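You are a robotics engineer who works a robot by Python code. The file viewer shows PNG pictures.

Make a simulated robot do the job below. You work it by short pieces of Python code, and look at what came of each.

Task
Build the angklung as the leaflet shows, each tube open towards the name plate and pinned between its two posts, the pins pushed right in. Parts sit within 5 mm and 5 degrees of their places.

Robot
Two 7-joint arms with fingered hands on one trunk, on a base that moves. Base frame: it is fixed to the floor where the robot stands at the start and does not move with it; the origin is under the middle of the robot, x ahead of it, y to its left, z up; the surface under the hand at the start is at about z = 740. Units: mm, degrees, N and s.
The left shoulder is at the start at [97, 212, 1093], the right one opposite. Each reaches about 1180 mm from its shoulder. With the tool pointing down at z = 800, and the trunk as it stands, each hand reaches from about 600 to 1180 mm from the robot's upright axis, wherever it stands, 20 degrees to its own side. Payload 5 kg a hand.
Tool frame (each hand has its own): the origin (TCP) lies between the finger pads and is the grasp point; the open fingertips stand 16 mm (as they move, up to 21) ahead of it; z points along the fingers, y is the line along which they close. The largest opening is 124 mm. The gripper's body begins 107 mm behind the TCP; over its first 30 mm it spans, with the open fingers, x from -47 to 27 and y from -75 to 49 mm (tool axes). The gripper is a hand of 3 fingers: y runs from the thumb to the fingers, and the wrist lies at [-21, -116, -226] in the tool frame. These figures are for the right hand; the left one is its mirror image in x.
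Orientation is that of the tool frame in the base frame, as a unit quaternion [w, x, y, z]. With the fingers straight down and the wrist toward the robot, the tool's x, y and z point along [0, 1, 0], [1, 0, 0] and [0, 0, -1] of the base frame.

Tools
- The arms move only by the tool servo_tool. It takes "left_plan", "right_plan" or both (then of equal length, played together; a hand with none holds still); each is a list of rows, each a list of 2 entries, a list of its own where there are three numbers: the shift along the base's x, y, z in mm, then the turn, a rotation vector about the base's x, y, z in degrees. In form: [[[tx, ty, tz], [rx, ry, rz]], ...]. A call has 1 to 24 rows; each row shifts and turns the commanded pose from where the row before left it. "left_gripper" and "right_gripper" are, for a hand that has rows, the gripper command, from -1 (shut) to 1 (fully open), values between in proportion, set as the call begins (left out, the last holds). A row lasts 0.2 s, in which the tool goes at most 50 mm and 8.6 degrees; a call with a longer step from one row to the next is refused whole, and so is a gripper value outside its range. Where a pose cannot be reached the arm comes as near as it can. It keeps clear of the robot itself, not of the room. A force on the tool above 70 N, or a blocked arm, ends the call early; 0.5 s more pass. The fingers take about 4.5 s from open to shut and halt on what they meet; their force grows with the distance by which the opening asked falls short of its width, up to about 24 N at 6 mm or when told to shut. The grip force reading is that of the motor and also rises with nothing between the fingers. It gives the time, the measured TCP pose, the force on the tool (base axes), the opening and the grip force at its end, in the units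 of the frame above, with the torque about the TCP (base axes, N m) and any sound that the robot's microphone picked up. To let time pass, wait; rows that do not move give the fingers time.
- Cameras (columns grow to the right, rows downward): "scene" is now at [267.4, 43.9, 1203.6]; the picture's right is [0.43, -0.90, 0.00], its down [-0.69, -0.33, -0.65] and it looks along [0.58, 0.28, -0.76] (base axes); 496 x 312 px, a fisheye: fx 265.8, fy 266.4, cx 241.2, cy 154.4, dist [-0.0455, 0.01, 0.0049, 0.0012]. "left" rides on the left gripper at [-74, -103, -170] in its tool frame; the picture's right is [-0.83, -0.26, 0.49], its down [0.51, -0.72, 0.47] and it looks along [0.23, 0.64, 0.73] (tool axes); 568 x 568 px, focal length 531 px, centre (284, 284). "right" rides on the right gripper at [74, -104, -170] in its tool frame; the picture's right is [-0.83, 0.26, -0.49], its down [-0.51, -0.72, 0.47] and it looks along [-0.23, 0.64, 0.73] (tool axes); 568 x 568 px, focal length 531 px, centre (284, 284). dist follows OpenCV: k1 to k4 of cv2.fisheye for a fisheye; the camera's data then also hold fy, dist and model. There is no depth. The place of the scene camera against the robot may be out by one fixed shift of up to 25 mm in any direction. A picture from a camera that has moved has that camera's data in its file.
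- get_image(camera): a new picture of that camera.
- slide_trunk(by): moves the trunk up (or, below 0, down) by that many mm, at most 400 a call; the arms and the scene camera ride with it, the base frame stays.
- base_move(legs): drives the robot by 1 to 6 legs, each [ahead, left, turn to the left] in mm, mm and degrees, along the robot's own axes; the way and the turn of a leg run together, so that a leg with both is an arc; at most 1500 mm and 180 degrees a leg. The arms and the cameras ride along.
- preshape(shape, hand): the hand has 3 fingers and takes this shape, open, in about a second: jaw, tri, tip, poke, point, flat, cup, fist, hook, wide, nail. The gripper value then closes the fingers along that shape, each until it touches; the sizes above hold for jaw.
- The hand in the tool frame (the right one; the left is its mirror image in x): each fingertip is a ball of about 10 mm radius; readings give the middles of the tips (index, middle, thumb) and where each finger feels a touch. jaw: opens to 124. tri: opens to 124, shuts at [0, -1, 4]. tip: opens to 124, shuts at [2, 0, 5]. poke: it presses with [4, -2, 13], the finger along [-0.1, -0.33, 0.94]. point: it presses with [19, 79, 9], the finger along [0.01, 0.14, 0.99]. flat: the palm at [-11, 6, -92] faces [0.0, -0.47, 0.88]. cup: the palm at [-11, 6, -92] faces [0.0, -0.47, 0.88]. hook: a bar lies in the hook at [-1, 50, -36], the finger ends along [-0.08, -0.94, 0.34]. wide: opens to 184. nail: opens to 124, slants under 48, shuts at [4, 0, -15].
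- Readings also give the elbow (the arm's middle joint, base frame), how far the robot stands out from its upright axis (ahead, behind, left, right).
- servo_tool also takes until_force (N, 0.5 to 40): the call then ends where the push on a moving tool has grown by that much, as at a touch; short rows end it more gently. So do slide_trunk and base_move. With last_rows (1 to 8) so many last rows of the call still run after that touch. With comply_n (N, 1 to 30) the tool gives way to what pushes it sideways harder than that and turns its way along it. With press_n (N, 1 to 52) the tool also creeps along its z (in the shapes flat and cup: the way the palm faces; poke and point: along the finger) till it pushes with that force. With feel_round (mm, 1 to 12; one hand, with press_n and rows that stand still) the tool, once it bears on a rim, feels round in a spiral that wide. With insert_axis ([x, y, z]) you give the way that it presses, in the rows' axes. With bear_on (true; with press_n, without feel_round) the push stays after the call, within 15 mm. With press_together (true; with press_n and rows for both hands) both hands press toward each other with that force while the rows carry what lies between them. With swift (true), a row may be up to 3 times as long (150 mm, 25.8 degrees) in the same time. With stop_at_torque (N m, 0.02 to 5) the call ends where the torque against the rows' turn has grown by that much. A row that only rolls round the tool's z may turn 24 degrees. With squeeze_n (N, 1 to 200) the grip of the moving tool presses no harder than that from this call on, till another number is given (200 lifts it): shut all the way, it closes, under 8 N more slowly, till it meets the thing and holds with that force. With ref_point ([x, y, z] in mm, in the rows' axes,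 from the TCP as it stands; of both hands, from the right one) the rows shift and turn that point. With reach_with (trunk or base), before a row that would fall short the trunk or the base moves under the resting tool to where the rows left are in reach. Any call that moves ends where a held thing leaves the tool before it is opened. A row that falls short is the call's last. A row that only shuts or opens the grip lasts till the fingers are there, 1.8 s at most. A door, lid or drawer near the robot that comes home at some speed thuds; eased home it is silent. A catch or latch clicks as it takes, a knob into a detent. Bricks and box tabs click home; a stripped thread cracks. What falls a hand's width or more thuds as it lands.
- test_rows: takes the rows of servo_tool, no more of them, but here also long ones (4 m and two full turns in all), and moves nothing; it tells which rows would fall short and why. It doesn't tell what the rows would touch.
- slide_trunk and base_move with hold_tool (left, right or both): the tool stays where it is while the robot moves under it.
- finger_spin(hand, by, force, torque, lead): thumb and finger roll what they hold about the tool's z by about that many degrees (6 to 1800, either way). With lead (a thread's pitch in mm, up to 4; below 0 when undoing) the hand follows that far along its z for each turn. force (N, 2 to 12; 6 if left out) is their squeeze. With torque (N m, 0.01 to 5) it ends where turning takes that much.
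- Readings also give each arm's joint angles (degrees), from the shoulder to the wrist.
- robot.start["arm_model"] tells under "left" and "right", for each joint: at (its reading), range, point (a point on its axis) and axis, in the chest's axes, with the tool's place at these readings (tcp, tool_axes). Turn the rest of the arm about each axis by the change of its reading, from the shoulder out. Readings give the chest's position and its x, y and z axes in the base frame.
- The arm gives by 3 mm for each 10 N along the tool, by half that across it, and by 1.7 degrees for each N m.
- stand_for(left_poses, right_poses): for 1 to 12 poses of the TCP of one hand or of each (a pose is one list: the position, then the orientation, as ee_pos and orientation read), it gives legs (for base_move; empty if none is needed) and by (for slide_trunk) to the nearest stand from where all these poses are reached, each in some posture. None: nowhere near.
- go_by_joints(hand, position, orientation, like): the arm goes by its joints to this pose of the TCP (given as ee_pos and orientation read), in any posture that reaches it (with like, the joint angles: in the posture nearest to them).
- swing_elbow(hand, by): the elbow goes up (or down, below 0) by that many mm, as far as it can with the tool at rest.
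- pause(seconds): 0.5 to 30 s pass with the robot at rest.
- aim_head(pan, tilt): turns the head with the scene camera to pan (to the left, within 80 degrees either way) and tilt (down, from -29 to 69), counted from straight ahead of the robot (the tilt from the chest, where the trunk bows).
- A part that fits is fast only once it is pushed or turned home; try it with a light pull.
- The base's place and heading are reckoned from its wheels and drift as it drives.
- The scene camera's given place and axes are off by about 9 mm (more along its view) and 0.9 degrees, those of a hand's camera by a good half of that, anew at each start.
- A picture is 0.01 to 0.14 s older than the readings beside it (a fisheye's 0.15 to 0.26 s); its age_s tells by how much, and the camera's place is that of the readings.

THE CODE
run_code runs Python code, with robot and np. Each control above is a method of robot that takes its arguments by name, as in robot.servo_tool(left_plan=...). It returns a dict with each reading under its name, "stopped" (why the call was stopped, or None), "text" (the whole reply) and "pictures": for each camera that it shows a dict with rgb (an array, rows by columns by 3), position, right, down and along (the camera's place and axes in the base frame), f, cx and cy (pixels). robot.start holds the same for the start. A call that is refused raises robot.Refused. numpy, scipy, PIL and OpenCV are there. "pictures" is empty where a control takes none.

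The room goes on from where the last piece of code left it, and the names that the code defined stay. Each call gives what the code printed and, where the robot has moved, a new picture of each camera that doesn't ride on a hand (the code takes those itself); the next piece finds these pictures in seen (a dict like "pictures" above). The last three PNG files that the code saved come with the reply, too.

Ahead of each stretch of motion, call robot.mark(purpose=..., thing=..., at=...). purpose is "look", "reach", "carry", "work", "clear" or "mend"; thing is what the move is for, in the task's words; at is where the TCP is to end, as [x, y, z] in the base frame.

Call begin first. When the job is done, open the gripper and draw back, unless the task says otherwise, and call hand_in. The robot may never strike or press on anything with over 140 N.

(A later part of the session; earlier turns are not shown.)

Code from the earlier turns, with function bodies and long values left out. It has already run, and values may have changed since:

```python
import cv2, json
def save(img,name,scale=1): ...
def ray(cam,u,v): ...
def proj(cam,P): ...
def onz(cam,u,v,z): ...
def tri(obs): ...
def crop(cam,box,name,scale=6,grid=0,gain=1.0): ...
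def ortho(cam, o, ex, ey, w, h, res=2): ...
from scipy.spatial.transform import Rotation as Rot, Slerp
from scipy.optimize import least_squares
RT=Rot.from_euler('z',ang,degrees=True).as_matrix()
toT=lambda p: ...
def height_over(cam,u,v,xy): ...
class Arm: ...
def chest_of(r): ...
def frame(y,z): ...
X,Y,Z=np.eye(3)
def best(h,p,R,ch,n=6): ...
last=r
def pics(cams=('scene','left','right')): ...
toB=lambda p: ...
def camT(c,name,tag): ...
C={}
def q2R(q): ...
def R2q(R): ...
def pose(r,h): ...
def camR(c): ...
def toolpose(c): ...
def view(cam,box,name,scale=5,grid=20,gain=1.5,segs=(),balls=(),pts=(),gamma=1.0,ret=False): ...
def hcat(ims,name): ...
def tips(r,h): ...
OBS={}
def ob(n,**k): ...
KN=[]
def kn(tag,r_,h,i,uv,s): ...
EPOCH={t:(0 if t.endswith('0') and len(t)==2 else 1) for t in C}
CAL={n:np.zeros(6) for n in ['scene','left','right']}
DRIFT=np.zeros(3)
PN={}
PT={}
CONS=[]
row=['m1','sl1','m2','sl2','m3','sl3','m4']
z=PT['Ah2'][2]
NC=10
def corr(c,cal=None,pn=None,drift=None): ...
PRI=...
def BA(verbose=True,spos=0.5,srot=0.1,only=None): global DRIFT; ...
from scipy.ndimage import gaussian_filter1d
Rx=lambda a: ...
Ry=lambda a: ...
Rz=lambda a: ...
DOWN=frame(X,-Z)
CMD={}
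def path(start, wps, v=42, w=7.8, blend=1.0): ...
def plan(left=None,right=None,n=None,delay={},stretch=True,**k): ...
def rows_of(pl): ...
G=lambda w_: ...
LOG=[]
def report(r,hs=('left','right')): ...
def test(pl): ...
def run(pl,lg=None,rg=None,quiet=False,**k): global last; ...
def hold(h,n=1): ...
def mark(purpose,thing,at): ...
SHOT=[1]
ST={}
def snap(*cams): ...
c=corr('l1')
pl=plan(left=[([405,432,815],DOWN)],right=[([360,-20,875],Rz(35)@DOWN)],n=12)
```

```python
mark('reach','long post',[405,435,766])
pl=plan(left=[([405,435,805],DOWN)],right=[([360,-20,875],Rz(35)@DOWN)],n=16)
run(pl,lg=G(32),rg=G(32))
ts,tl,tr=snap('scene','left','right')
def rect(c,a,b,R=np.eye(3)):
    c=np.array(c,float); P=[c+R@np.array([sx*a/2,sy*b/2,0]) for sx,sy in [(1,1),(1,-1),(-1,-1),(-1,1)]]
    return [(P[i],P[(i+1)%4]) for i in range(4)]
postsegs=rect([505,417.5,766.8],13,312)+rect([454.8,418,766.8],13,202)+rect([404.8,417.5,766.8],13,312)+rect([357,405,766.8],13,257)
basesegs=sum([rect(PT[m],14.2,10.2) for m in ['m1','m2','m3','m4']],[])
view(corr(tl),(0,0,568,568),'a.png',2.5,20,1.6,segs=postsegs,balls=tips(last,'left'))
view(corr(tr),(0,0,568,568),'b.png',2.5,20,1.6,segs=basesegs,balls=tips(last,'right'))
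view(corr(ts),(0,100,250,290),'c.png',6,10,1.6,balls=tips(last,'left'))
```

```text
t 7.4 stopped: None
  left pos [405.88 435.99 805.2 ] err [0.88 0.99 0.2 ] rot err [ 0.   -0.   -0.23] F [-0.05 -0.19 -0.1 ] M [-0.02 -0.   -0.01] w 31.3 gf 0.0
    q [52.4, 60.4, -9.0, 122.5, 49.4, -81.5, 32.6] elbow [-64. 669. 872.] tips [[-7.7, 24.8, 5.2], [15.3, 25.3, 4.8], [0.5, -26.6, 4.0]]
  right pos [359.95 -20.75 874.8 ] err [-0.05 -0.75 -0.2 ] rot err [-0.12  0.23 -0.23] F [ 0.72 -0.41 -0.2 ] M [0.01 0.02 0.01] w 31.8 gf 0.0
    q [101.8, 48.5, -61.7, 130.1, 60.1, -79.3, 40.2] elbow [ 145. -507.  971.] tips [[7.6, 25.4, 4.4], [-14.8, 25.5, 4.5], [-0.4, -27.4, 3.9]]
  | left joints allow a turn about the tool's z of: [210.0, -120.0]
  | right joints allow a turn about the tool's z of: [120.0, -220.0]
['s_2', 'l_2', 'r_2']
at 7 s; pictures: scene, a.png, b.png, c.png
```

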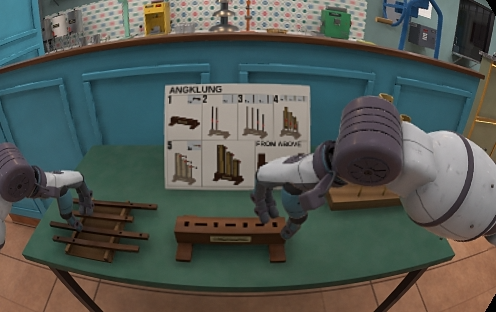

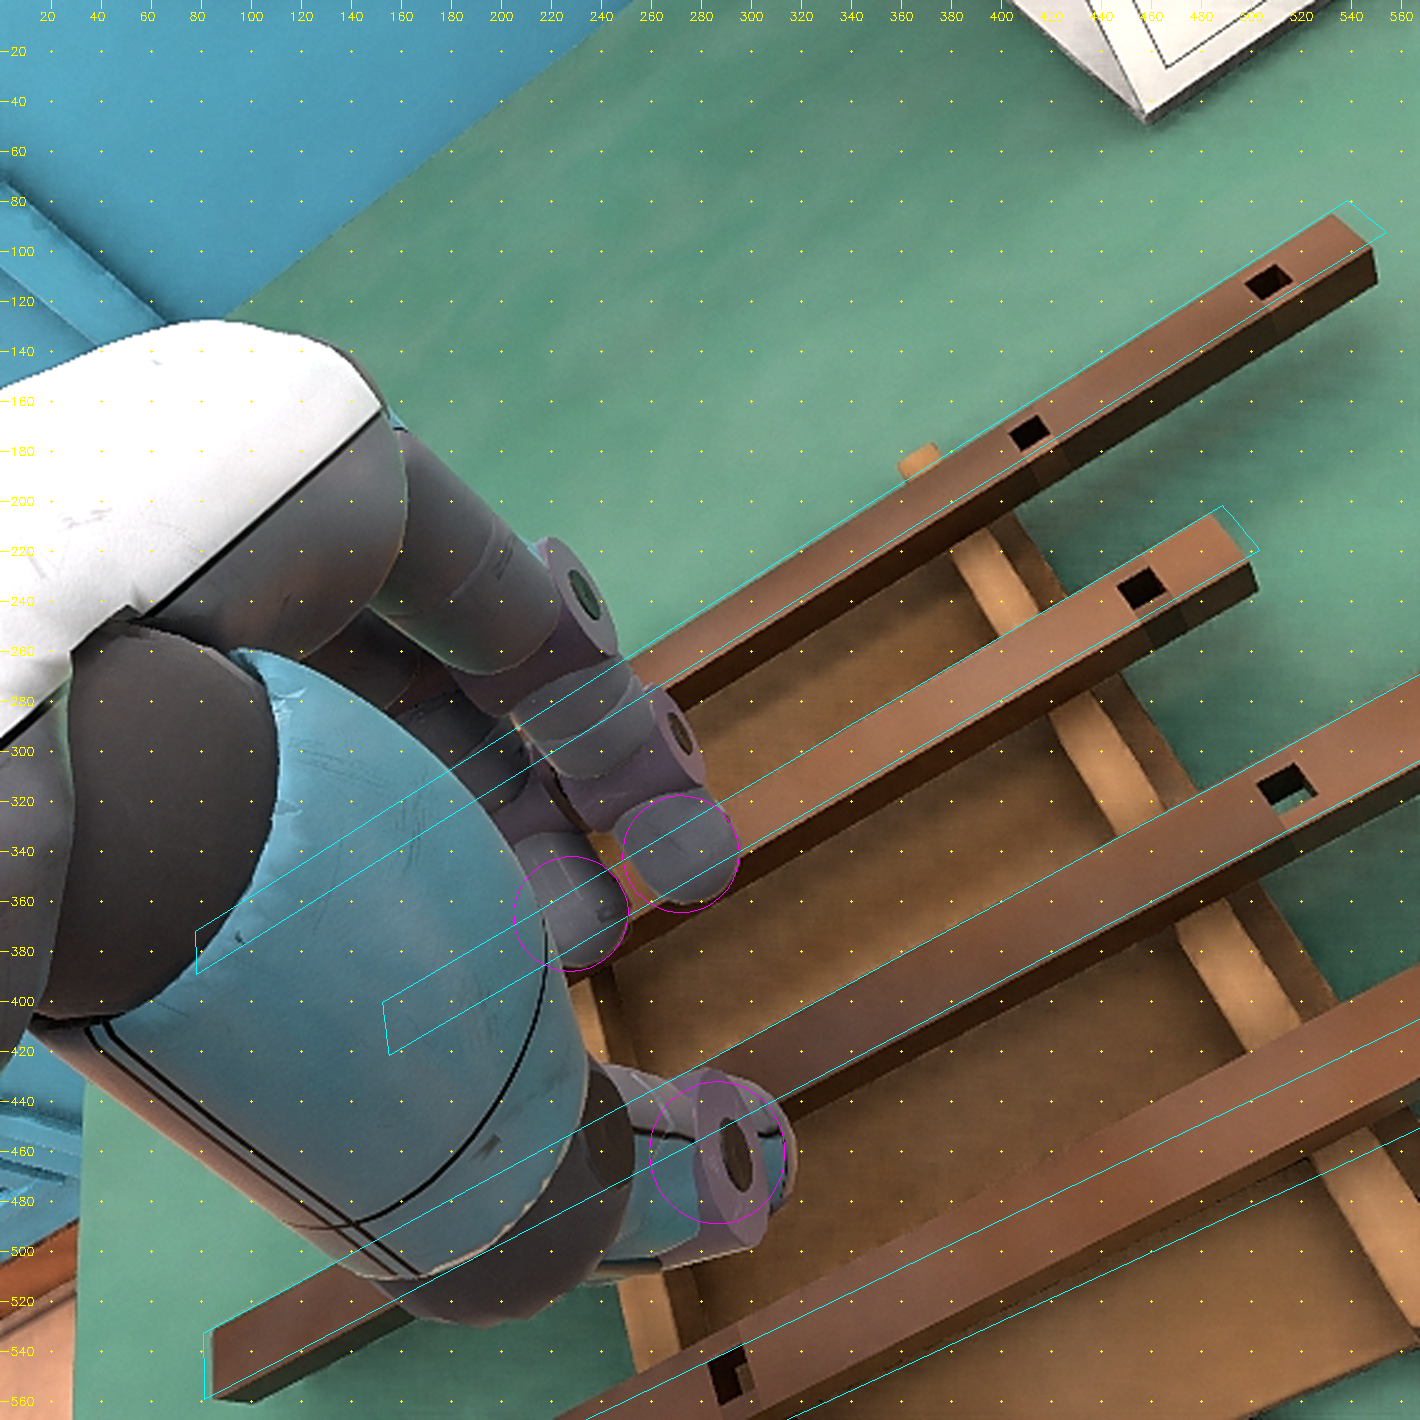

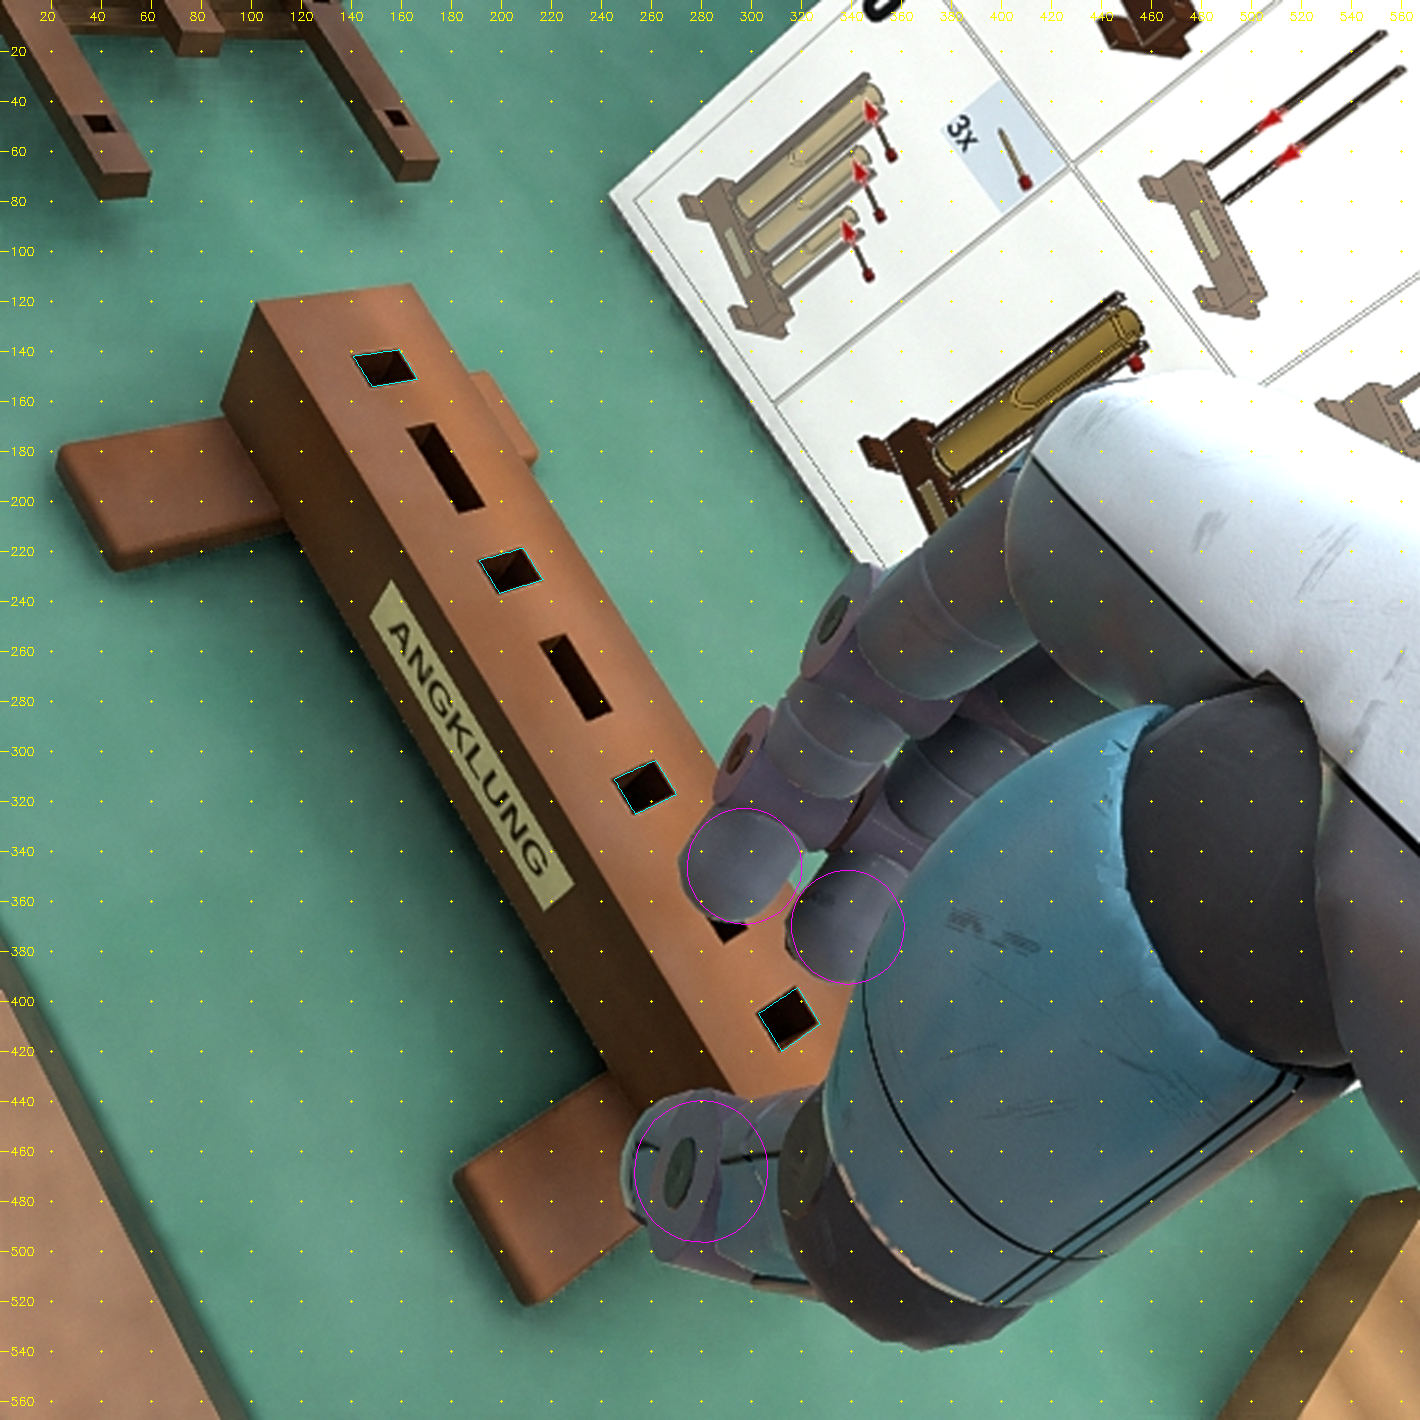

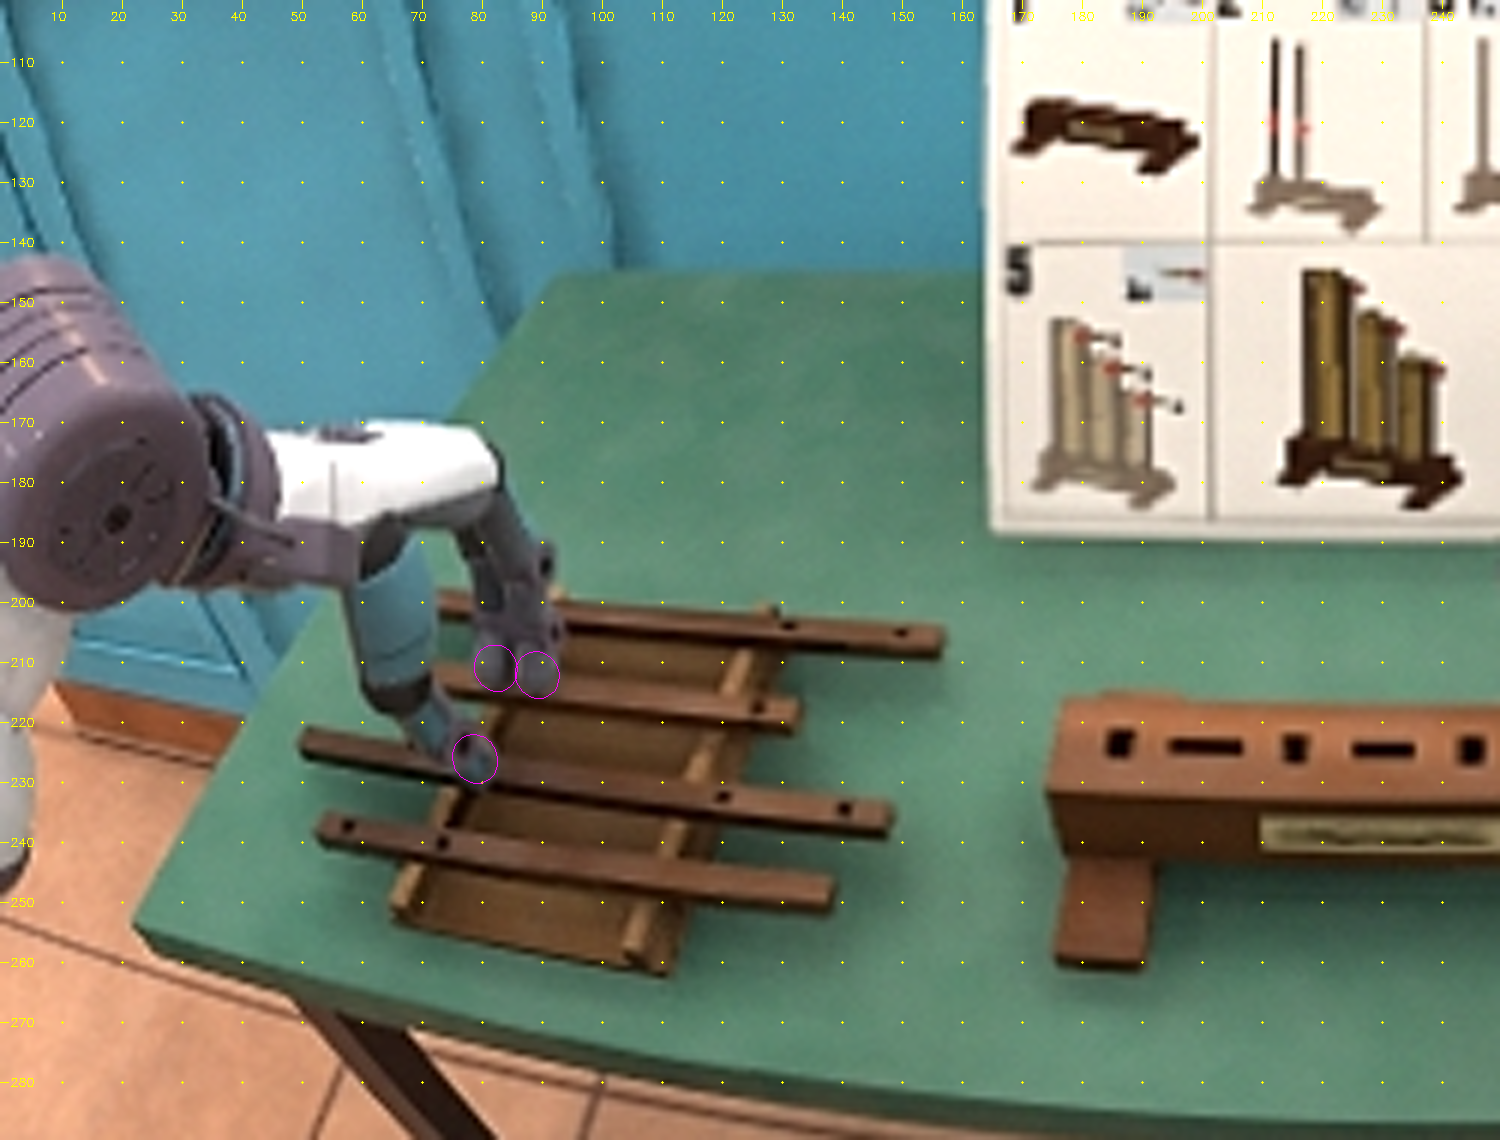

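```python
from scipy.ndimage import map_coordinates, gaussian_filter
def edge_pts(cam,a,b,n=12,rng=4,lo=0.15,hi=0.85):
    img=np.sqrt(np.asarray(cam['rgb']).astype(float))
    L=np.array(a)+np.linspace(lo,hi,n)[:,None]*(np.array(b)-np.array(a)); uv=proj(cam,L); d=uv[-1]-uv[0]; d/=np.linalg.norm(d); nr=np.array([-d[1],d[0]])
    s=np.arange(-rng-1.5,rng+1.51,0.25); out=[]
    for P_,u in zip(L,uv):
        if not(3<u[0]<img.shape[1]-4 and 3<u[1]<img.shape[0]-4): continue
        pr=0
        for tt in (-1,0,1):
            q=u+s[:,None]*nr+tt*d
            pr=pr+np.stack([map_coordinates(img[...,k],[q[:,1],q[:,0]],order=1,mode='nearest') for k in range(3)],1)/3
        g=np.linalg.norm(gaussian_filter1d(pr**2,2.5,axis=0,order=1),axis=1); g[:6]=0; g[-6:]=0
        i=np.argmax(g); w_=g[max(i-3,0):i+4]; s0=(w_*s[max(i-3,0):i+4]).sum()/w_.sum()
        out.append((u+s0*nr,nr,g[i]))
    return out
def fit_edges(model,x0,cams,prior=None,rngs=(5,3,2),n=12,verbose=True):
    # model(x,i)-> list of segments for camera i
    x=np.array(x0,float); x0=x.copy()
    for rg in rngs:
        E=[[edge_pts(c,a,b,n=n,rng=rg) for a,b in model(x,i)] for i,c in enumerate(cams)]
        def res(x):
            o=[]
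            for i,c in enumerate(cams):
                for (a,b),es in zip(model(x,i),E[i]):
                    if not es: continue
                    ua,ub=proj(c,np.array([a,b])); d=(ub-ua)/np.linalg.norm(ub-ua); nr=np.array([-d[1],d[0]])
                    o+=[(e[0]-ua)@nr for e in es]
            return np.r_[np.array(o)/0.5,[] if prior is None else (x-x0)/np.array(prior)]
        s=least_squares(res,x,loss='cauchy',f_scale=1.5,x_scale=1.0,diff_step=None); x=s.x
    if verbose: print('fit',x,'median px',np.median(np.abs(s.fun))*0.5)
    return x
def hole_uv(tag,c0,a,b):
    c=corr(tag); c0=np.array(c0,float)
    x=fit_edges(lambda x,i:rect(c0+[x[0],x[1],0],a+x[2],b+x[3]),[0,0,0,0],[c],prior=[3,3,1,1],n=6,rngs=(3,2),verbose=False)
    print(tag,x); return tuple(proj(c,c0+[x[0],x[1],0]))
for m in ['m1','m2','m3','m4']: ob(m,r_2=hole_uv('r_2',PT[m],14.2,10.2))
for m in ['m3','m4']: ob(m,r1=hole_uv('r1',PT[m],14.2,10.2))
ob('sl1',r_2=hole_uv('r_2',PT['sl1'],8.5,27)); ob('sl2',r_2=hole_uv('r_2',PT['sl2'],8.5,23.5))
ob('Ah1',l_2=(507,112.4),r_2=(158.2,46.6)); ob('Ah2',l_2=(411.2,172.9)); ob('Bh1',l_2=(456,234.7)); ob('Ch2',l_2=(514.3,315.6)); ob('Ch1',r_2=(39.6,49)); ob('Dh2',l_2=(292,549.5))
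for i,uv in enumerate([(271,338.5),(228,363.5)]): kn('l_2',last,'left',i,uv,1.5)
for i,uv in enumerate([(293.5,345.5),(335.5,369)]): kn('r_2',last,'right',i,uv,1.5)
BA()
for n in row+['Ah1','Ah2','Bh1','Ch1','Ch2','Dh2','Aend','Bend']: print(n,PT[n])
c=corr('l_2');z=PT['Ah2'][2]
for n,L in dict(C=[(84.5,530.5),(84,557.5),(567,269.5),(567,305)],A=[(532,85),(548,98)],B=[(484,205.5),(499,222.5)],D=[(567,387),(222,567)]).items():
    print(n,np.array([onz(c,*u,z) for u in L]).round(1).tolist())
print(height_over(c,550.5,113,onz(c,548,98,z)),height_over(c,502.5,236,onz(c,499,222.5,z)),height_over(c,100,560.5,onz(c,84,557.5,z)))
```

```text
r_2 [-0.5   0.14  0.35  0.36]
r_2 [-0.57  0.07  0.3   0.4 ]
r_2 [-0.6   0.27  0.29  0.25]
r_2 [-0.69  0.45  0.25  0.23]
r1 [ 0.06 -0.1   0.23  0.18]
r1 [0.04 0.07 0.28 0.24]
r_2 [-0.47  0.1   0.46  0.74]
r_2 [-0.51  0.12  0.5   0.55]
l1 rms 0.16 worst Bh1 0.3 [ 0.03  0.06 -0.1   0.02  0.   -0.02]
   kn [-0.86 -1.89]
   kn [-0.01 -0.27]
l_2 rms 0.15 worst Ah2 0.2 [ 0.04  0.13  0.24  0.02 -0.03  0.06]
   kn [1.38 1.72]
   kn [0.78 0.26]
r0 rms 0.1 worst smHL 0.2 [ 0.01  0.05 -0.11  0.01  0.02  0.02]
r1 rms 0.2 worst leafBR 0.4 [-0.04  0.06  0.05 -0.01 -0.   -0.  ]
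   kn [-0.63 -1.15]
   kn [-0.8  -0.02]
r_2 rms 0.12 worst Ch1 0.3 [-0.02 -0.1   0.05 -0.01  0.01 -0.02]
   kn [ 1.25 -0.05]
   kn [0.15 0.43]
s0 rms 0.11 worst Ah2 0.5 [ 0.08 -0.03  0.06 -0.02 -0.11 -0.02]
   kn [ 0.53 -0.33]
   kn [-0.31 -0.12]
   kn [-0.25 -0.8 ]
s1 rms 0.14 worst leafBR 0.5 [-0.04  0.05 -0.06  0.02  0.12  0.03]
   kn [-0.1  -0.13]
   kn [-0.5  -0.02]
   kn [-0.86 -1.03]
   kn [-0.61 -0.12]
   kn [-0.94  0.6 ]
{'scene': array([-4.72, -7.69,  2.82, -0.42,  0.21, -0.67, -0.13, -0.13, -0.64, -0.04]), 'left': array([ 3.5 ,  0.12, -4.92,  0.06, -0.03, -0.28,  0.2 , -0.03,  0.03,  0.  ]), 'right': array([-2.08, -3.41, -6.89,  0.08, -0.13, -0.32, -0.7 , -0.05, -0.  , -0.  ])} [ 1.92 -0.74  0.08] 24.345231421717187
m1 [425.98 167.51 791.84]
sl1 [426.2  134.41 791.83]
m2 [426.42 101.34 791.83]
sl2 [426.64  68.23 791.83]
m3 [426.85  35.15 791.83]
sl3 [427.08   2.06 791.84]
m4 [427.29 -31.04 791.83]
Ah1 [504.62 281.99 766.29]
Ah2 [504.4  337.09 766.32]
Bh1 [454.21 336.55 766.27]
Ch1 [404.65 280.96 766.27]
Ch2 [403.91 336.29 766.28]
Dh2 [358.22 460.25 766.28]
Aend [503.55 573.37 766.29]
Bend [453.74 518.67 766.27]
C [[410.0, 572.4, 766.3], [396.9, 573.1, 766.3], [410.9, 309.2, 766.3], [397.3, 317.8, 766.3]]
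A [[511.7, 264.2, 766.3], [498.1, 263.9, 766.3]]
B [[460.7, 318.7, 766.3], [447.9, 318.3, 766.3]]
D [[368.8, 335.8, 766.3], [363.9, 494.4, 766.3]]
[498.09 263.97 755.94] [448.07 318.73 755.27] [396.52 573.28 755.32]
at 7 s; pictures: none, as the robot has not moved
```

```python
mark('reach','long post',[404,435,765])
run(plan(left=[([404,435,765],Rz(0.3)@DOWN)],v=14))
run(hold('left',1),lg=-1)
tl,=snap('left')
view(corr(tl),(0,200,568,568),'a.png',2.8,20,1.8,segs=rect([403.8,418.3,766.3],13.5,309,Rz(0.2)),balls=tips(last,'left'))
```

```text
t 8.9 stopped: None
  left pos [404.54 434.18 771.4 ] err [ 0.54 -0.82  6.4 ] rot err [ 0.19 -1.01 -0.11] F [-1.12 -0.31 10.9 ] M [ 0.17 -0.46  0.03] w 31.5 gf 0.0
    q [48.3, 59.5, -9.3, 122.4, 45.3, -77.7, 33.3] elbow [-79. 666. 859.] tips [[-7.7, 24.8, 5.2], [15.3, 23.6, 3.5], [0.5, -26.6, 4.0]]
  | left_touch: [-, [16.6, 40.6, 2.6], -]
  | left joints allow a turn about the tool's z of: [210.0, -120.0]
t 10.4 stopped: None
  left pos [404.39 434.74 764.2 ] err [ 0.39 -0.26 -0.8 ] rot err [0.02 0.16 0.05] F [-0.07  0.12  0.4 ] M [-0.03  0.06  0.  ] w 10.2 gf 24.2
    q [48.4, 59.4, -9.6, 121.9, 45.9, -78.0, 33.1] elbow [-78. 665. 860.] tips [[-7.6, 12.5, 5.3], [16.4, 14.1, 4.3], [1.1, -16.2, 3.0]]
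  | left_mean force: [-0.46, -0.11, 6.52]
  | left_touch: [[-7.2, 5.7, 5.2], [16.6, 5.7, 4.1], [0.1, -7.7, 3.6]]
  | right_mean force: [-0.03, 0.17, 0.14]
  | left joints allow a turn about the tool's z of: [210.0, -120.0]
['l_3']
at 10 s; pictures: scene, a.png
```

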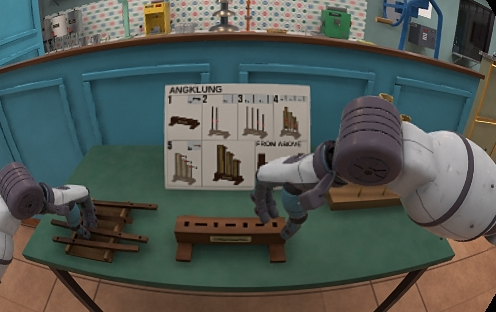

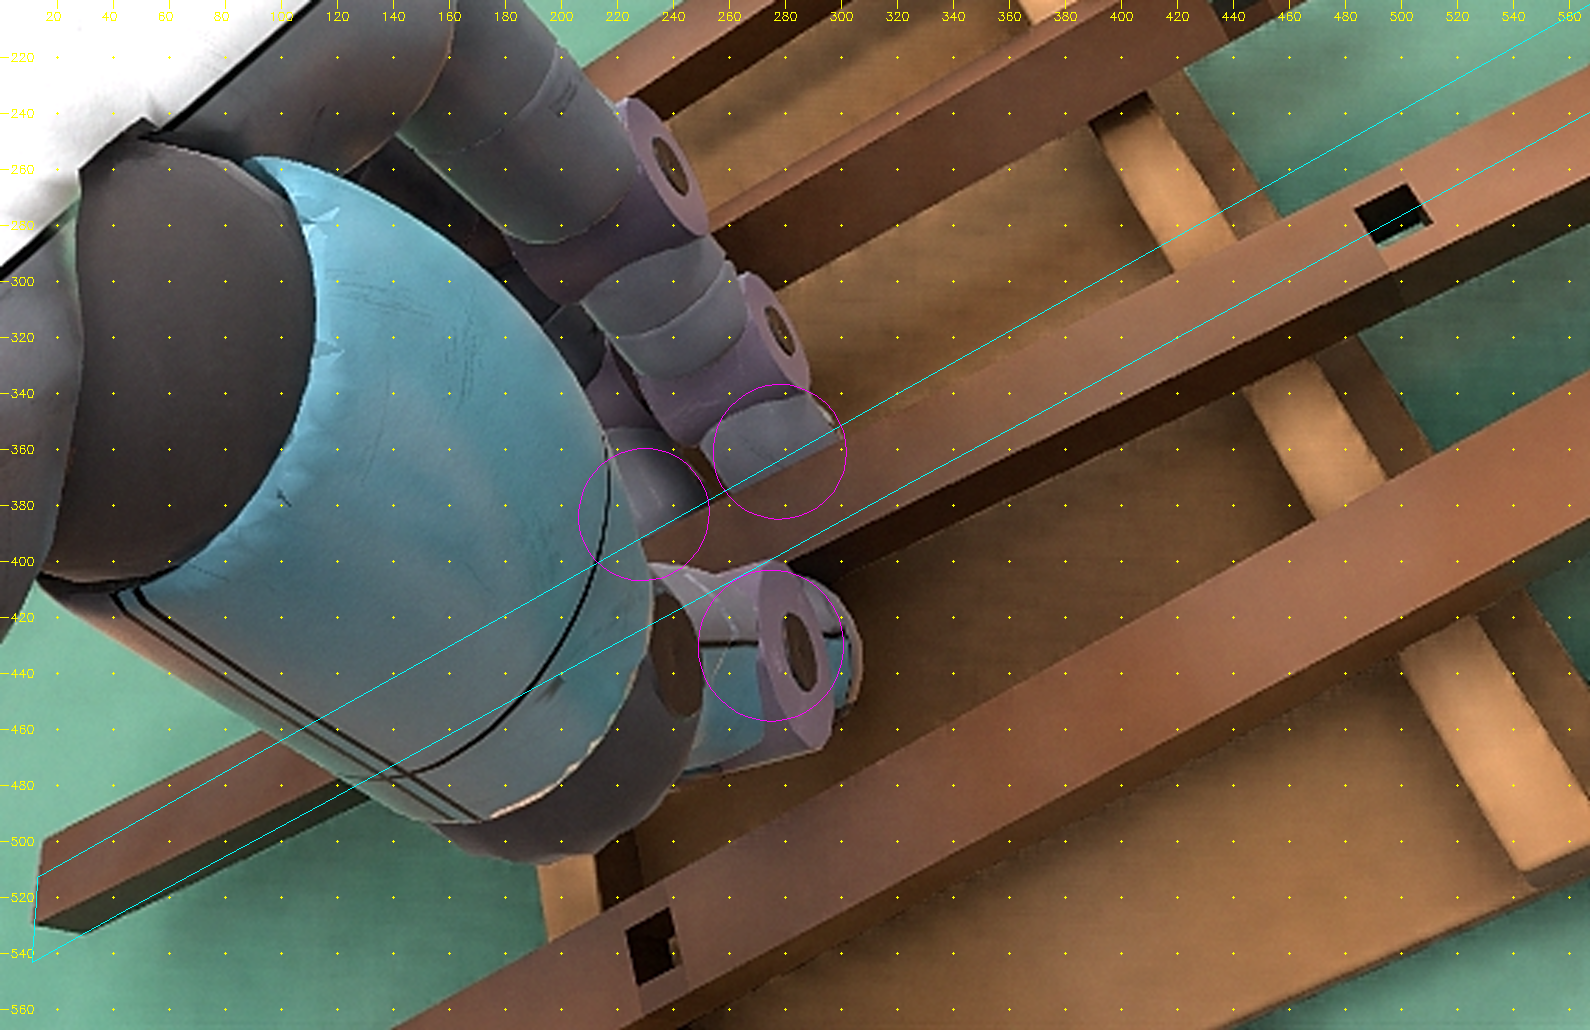

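```python
ts,tr=snap('scene','right')
view(corr(tl),(200,0,568,330),'a.png',4,20,1.8,segs=rect([454,418.5,766.3],13.5,200))
view(corr(ts),(30,170,170,280),'c.png',10,10,1.8)
```

```text
['s_4', 'r_4']
at 10 s; pictures: a.png, c.png
```

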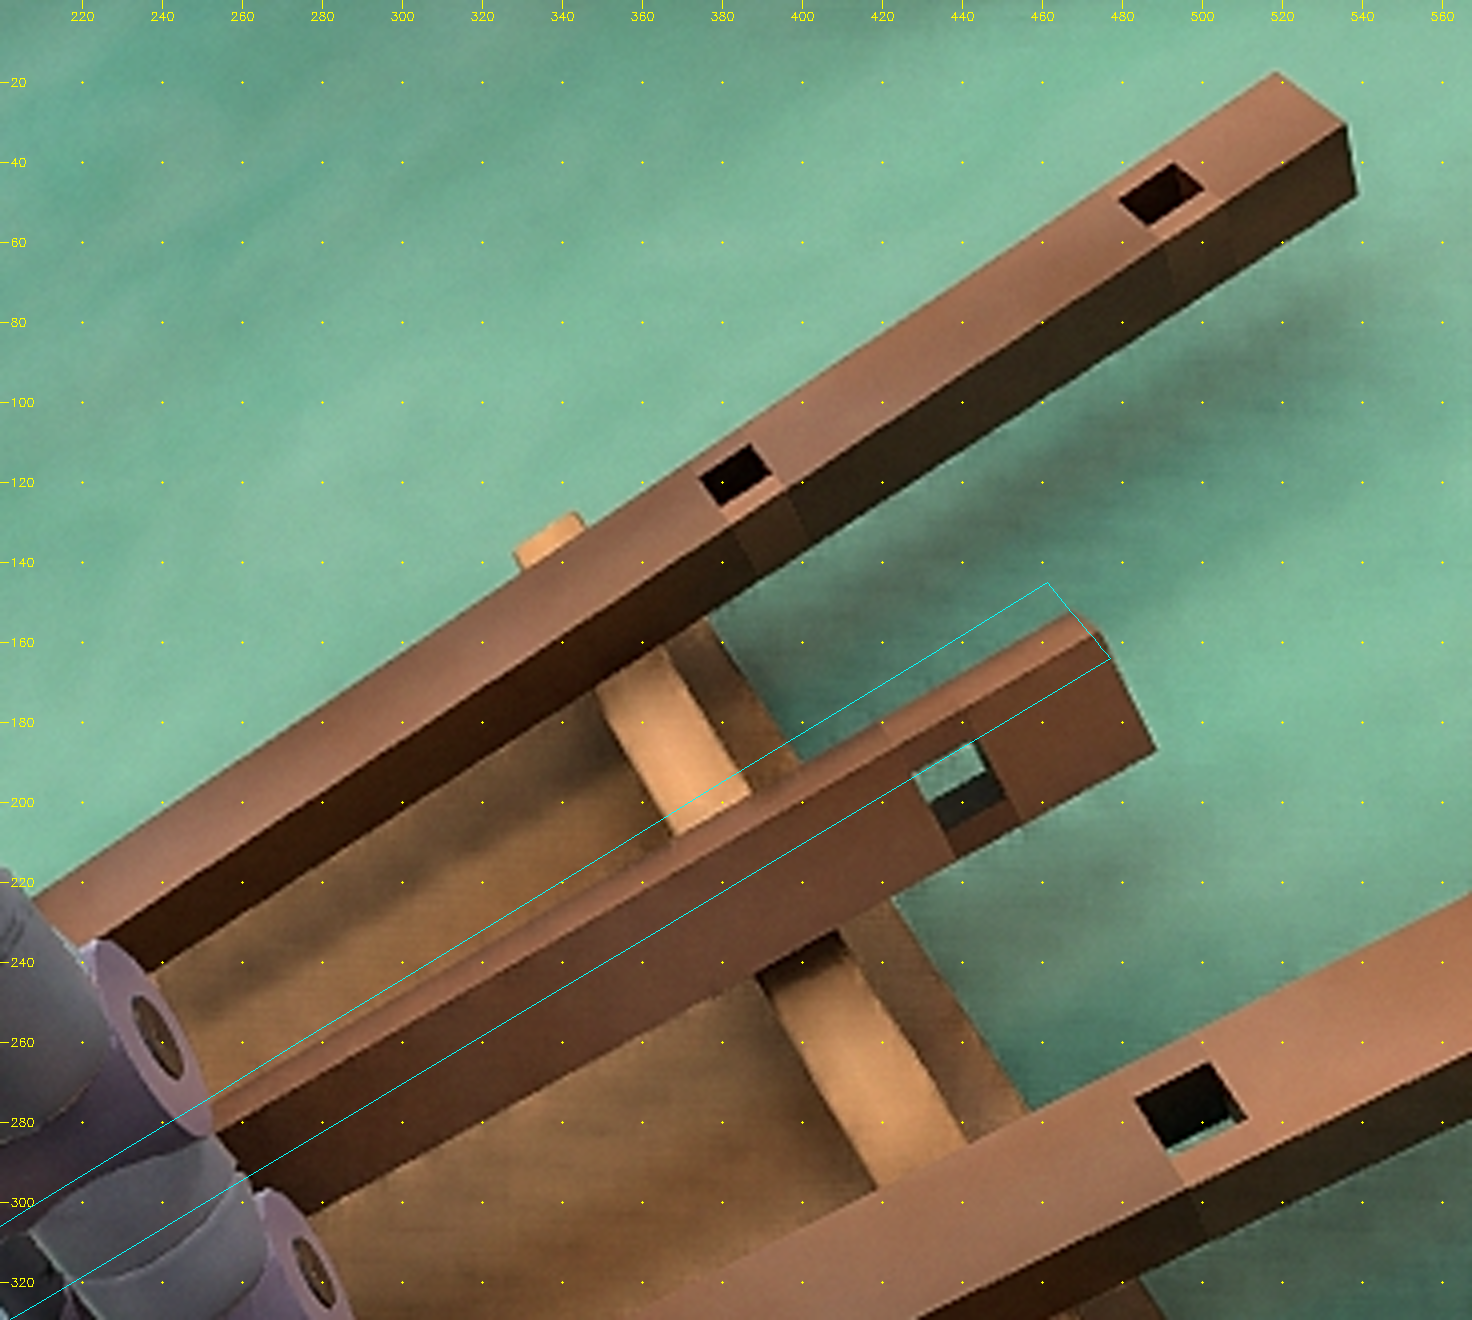

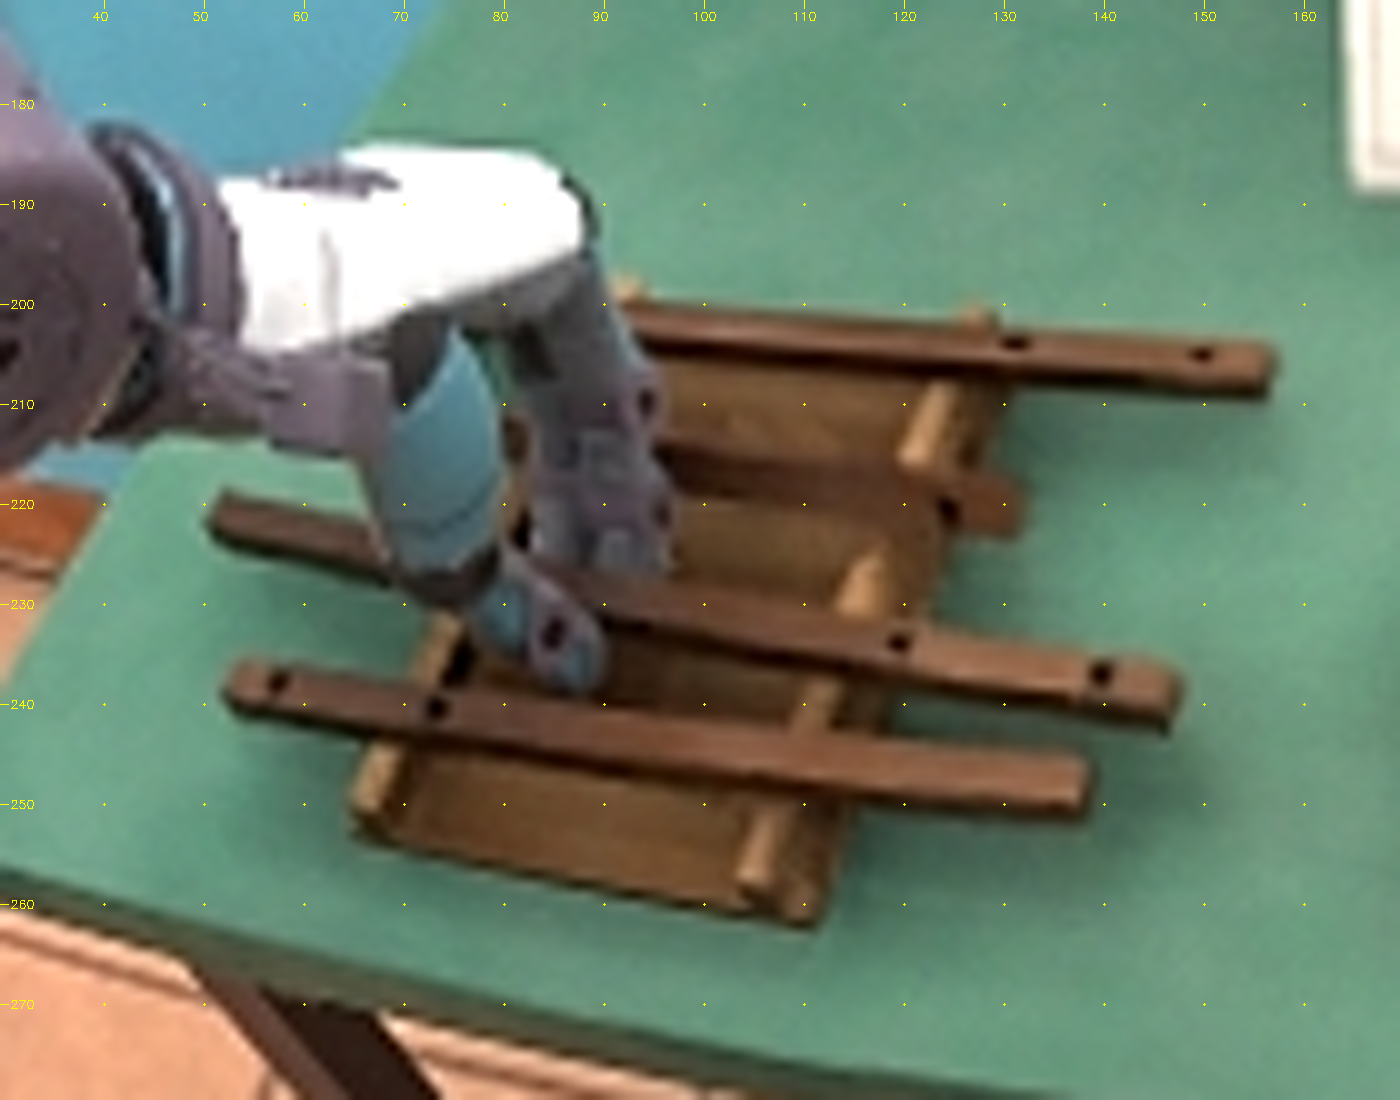

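```python
RV=lambda v: Rot.from_rotvec(v,degrees=True).as_matrix()
def box_edges(cam,c,R,half,zr=None,ends=(True,True),sil=False):
    # box in own frame (z long). visible edges; zr: list of z ranges for the long edges
    o=R.T@(cam['position']-c); half=np.array(half,float); vis=lambda k,s:s*o[k]>half[k]
    segs=[]; W=lambda p:c+R@np.array(p,float)
    for sx in(-1,1):
        for sy in(-1,1):
            a,b=vis(0,sx),vis(1,sy)
            if (a!=b) or (a and b and not sil):
                for z0,z1 in (zr if zr is not None else [(-half[2],half[2])]): segs.append(([sx*half[0],sy*half[1],z0],[sx*half[0],sy*half[1],z1]))
    for e,sz in zip(ends,(-1,1)):
        if not e: continue
        for s in(-1,1):
            if vis(0,s) or vis(2,sz): segs.append(([s*half[0],-half[1],sz*half[2]],[s*half[0],half[1],sz*half[2]]))
            if vis(1,s) or vis(2,sz): segs.append(([-half[0],s*half[1],sz*half[2]],[half[0],s*half[1],sz*half[2]]))
    return np.array(segs,float)
tf=lambda segs,c,R:[(c+R@a,c+R@b) for a,b in segs]
LY=Rx(90)  # post frame lying with its top toward -Y
cams=[corr(t) for t in ['l_2','l_3','r_2','l1']]
c0=np.array([504.2,418.5,761.3]);h0=np.array([6.8,4.9,154.5])
sg=[box_edges(c,c0,LY,h0,zr=zr,ends=e) for c,zr,e in zip(cams,[[(10,50),(75,154)],[(5,50),(75,154)],[(90,154)],[(-154,-70),(75,110)]],[(0,1),(0,1),(0,1),(1,0)])]
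x=fit_edges(lambda x,i:tf(sg[i]*(1+x[6:9]/2/h0),c0+x[:3]+x[9+3*i:12+3*i],RV(x[3:6])@LY),np.zeros(21),cams,prior=[2,2,2,.3,.3,2,1,1,2]+[.5]*12)
print(2*h0+x[6:9])
PW,PTH=13.7,9.7
def post_segs(cam,tip,R,L,zr,ends=(1,0),holes=(),sil=False):
    s=box_edges(cam,tip+R@[0,0,L/2],R,[PW/2,PTH/2,L/2],zr=[(a-L/2,b-L/2) for a,b in zr],ends=ends,sil=sil).reshape(-1,2,3)+[0,0,L/2]
    sy=np.sign((R.T@(cam['position']-tip))[1]); hs=[]
    for hz in holes: hs+=rect([0,sy*PTH/2,hz],6.8,6.8,Rx(90))
    return np.concatenate([s,np.array(hs).reshape(-1,2,3)])
c=corr('l_3'); Rp=Rz(-2.3)@LY; tip=np.array([403.5,435,761.3])-Rp@[0,0,138]
sg=post_segs(c,tip,Rp,309,[(0,45),(160,240)],holes=[309-73])
x=fit_edges(lambda x,i:tf(sg,tip+x[:3],RV(x[3:6])@Rp),np.zeros(6),[c],prior=[3,3,1,.5,3,3],rngs=(8,4,2))
tipC,RpC=tip+x[:3],RV(x[3:6])@Rp
view(c,(0,200,568,568),'a.png',2.8,0,1.8,segs=tf(sg,tipC,RpC))
p,R=toolpose(C['l_3']); INH={'left':(R.T@(tipC-p),R.T@RpC)}; print(INH)
def tool_for(h,pos,Robj):
    t,Rr=INH[h]; R=Robj@Rr.T; return np.array(pos,float)-R@t,R
BYAW=np.degrees(np.arctan2(-(PT['m1']-PT['m4'])[0],(PT['m1']-PT['m4'])[1])); RB=Rz(BYAW); print(BYAW)
pg,Rg=tool_for('left',PT['m2']+[0,0,8],RB); print(pg,Rg)
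p0,R0_=CMD['left']; sl=lambda Ra,Rb,t: RV(Rot.from_matrix(Rb@Ra.T).as_rotvec(degrees=True)*t)@Ra
pl=plan(left=[(p0+[0,0,30],None,12),([410,400,880],sl(R0_,Rg,0.25)),([420,270,955],sl(R0_,Rg,0.7)),(pg+[0,25,28],Rg),(pg,Rg,15)])
test(pl)
print(np.array([p+R@INH['left'][0] for p,R in zip(*pl['left'])]).round(0))
```

```text
fit [ 0.28  0.88 -1.14 -0.33 -0.01  0.02  0.52  0.17  1.49  0.12 -0.2   0.26 -0.26  0.23 -0.69  0.23 -0.07  0.02 -0.08  0.1   0.06] median px 0.03363156096585576
[ 14.12   9.97 310.49]
fit [ 0.28  0.27 -0.13 -1.09  1.8  -1.19] median px 0.2100289851845134
{'left': (array([138.21,   6.54,   1.94]), array([[-0.07,  0.02, -1.  ],
       [ 1.  ,  0.03, -0.07],
       [ 0.03, -1.  , -0.02]]))}
0.3789629136312078
[429.04 100.4  938.18] [[-0.07  1.    0.04]
 [ 0.02  0.04 -1.  ]
 [-1.   -0.07 -0.02]]
19 rows: every row is in reach
left fingertips at the last pose, as now bent (base frame): [[402.0, 211.0, 945.0], [401.0, 212.0, 921.0], [374.0, 204.0, 938.0]]
[[410. 573. 763.]
 [410. 573. 766.]
 [410. 573. 774.]
 [410. 573. 786.]
 [410. 567. 797.]
 [411. 554. 808.]
 [412. 537. 819.]
 [413. 511. 824.]
 [414. 478. 823.]
 [415. 443. 823.]
 [417. 405. 824.]
 [418. 366. 827.]
 [419. 320. 829.]
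 [421. 264. 827.]
 [423. 207. 826.]
 [425. 153. 825.]
 [426. 122. 821.]
 [426. 111. 810.]
 [426. 104. 802.]
 [426. 101. 800.]]
at 10 s; pictures: scene, a.png
```

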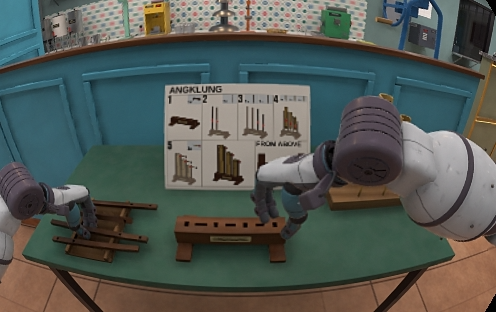

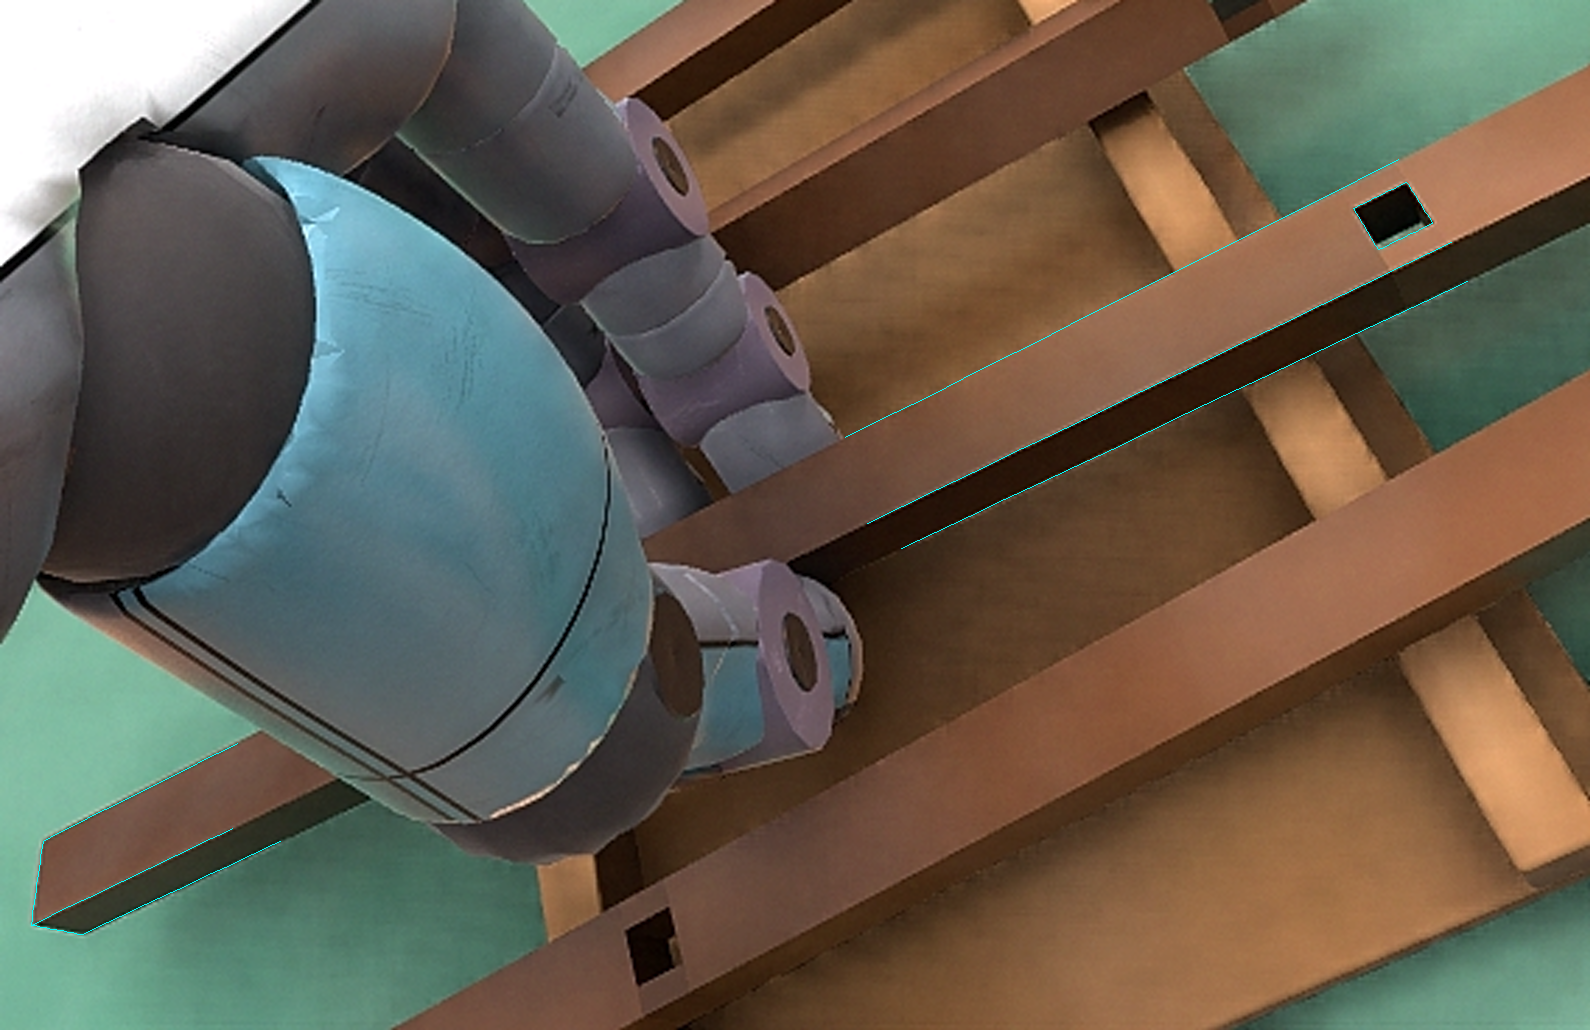

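```python
PW,PTH=14.05,10.0
sg=post_segs(c,tip,Rp,310,[(0,45),(160,240)],holes=[310-73])
x=fit_edges(lambda x,i:tf(sg,tipC+x[:3],RV(x[3:6])@RpC),np.zeros(6),[c],prior=[3,3,3,2,3,3])
tipC,RpC=tipC+x[:3],RV(x[3:6])@RpC
p,R=toolpose(C['l_3']); INH={'left':(R.T@(tipC-p),R.T@RpC)}; print(INH)
pg,Rg=tool_for('left',PT['m2']+[0,0,6],RB)
mark('carry','long post',pg-[0,0,30])
pl=plan(left=[(p0+[0,0,30],None,10),([410,400,885],sl(R0_,Rg,0.25)),([420,270,960],sl(R0_,Rg,0.7)),(pg+[0,25,30],Rg),(pg,Rg,15)])
run(pl)
ts,tl,tr=snap('scene','left','right')
def held(h,tag):
    p,R=toolpose(C[tag]); return p+R@INH[h][0],R@INH[h][1]
tip,Rp=held('left',tl)
for t,n in [(tl,'a.png'),(tr,'b.png')]:
    c=corr(t); view(c,(0,0,568,568),n,2.5,20,1.6,segs=tf(post_segs(c,tip,Rp,310,[(0,310)],holes=[237,292]),tip,Rp)+sum([rect(PT[m],14.5,10.5) for m in ['m1','m2','m3','m4']],[]))
```

```text
fit [ 0.54  0.8  -0.78  0.63 -0.13  0.37] median px 0.20597066344869763
{'left': (array([139.  ,   7.08,   2.71]), array([[-0.06,  0.01, -1.  ],
       [ 1.  ,  0.03, -0.06],
       [ 0.03, -1.  , -0.01]]))}
t 14.8 stopped: None
  left pos [429.04 101.54 935.7 ] err [ 1.46 -1.1  -1.33] rot err [ 0.12  0.13 -0.04] F [-0.17  0.15 -0.1 ] M [-0.03  0.02 -0.03] w 8.9 gf 24.1
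    q [47.8, 18.8, -2.7, 122.4, 69.7, -53.9, 60.8] elbow [-43. 410. 659.] tips [[-7.6, 12.5, 5.3], [15.1, 13.0, 3.7], [1.1, -16.2, 3.0]]
  | left_touch: [[-7.1, 5.3, 5.0], [16.2, 5.9, 4.1], [0.5, -8.3, 2.6]]
  | left joints allow a turn about the tool's z of: [210.0, -160.0]
['s_5', 'l_5', 'r_5']
at 15 s; pictures: scene, a.png, b.png
```

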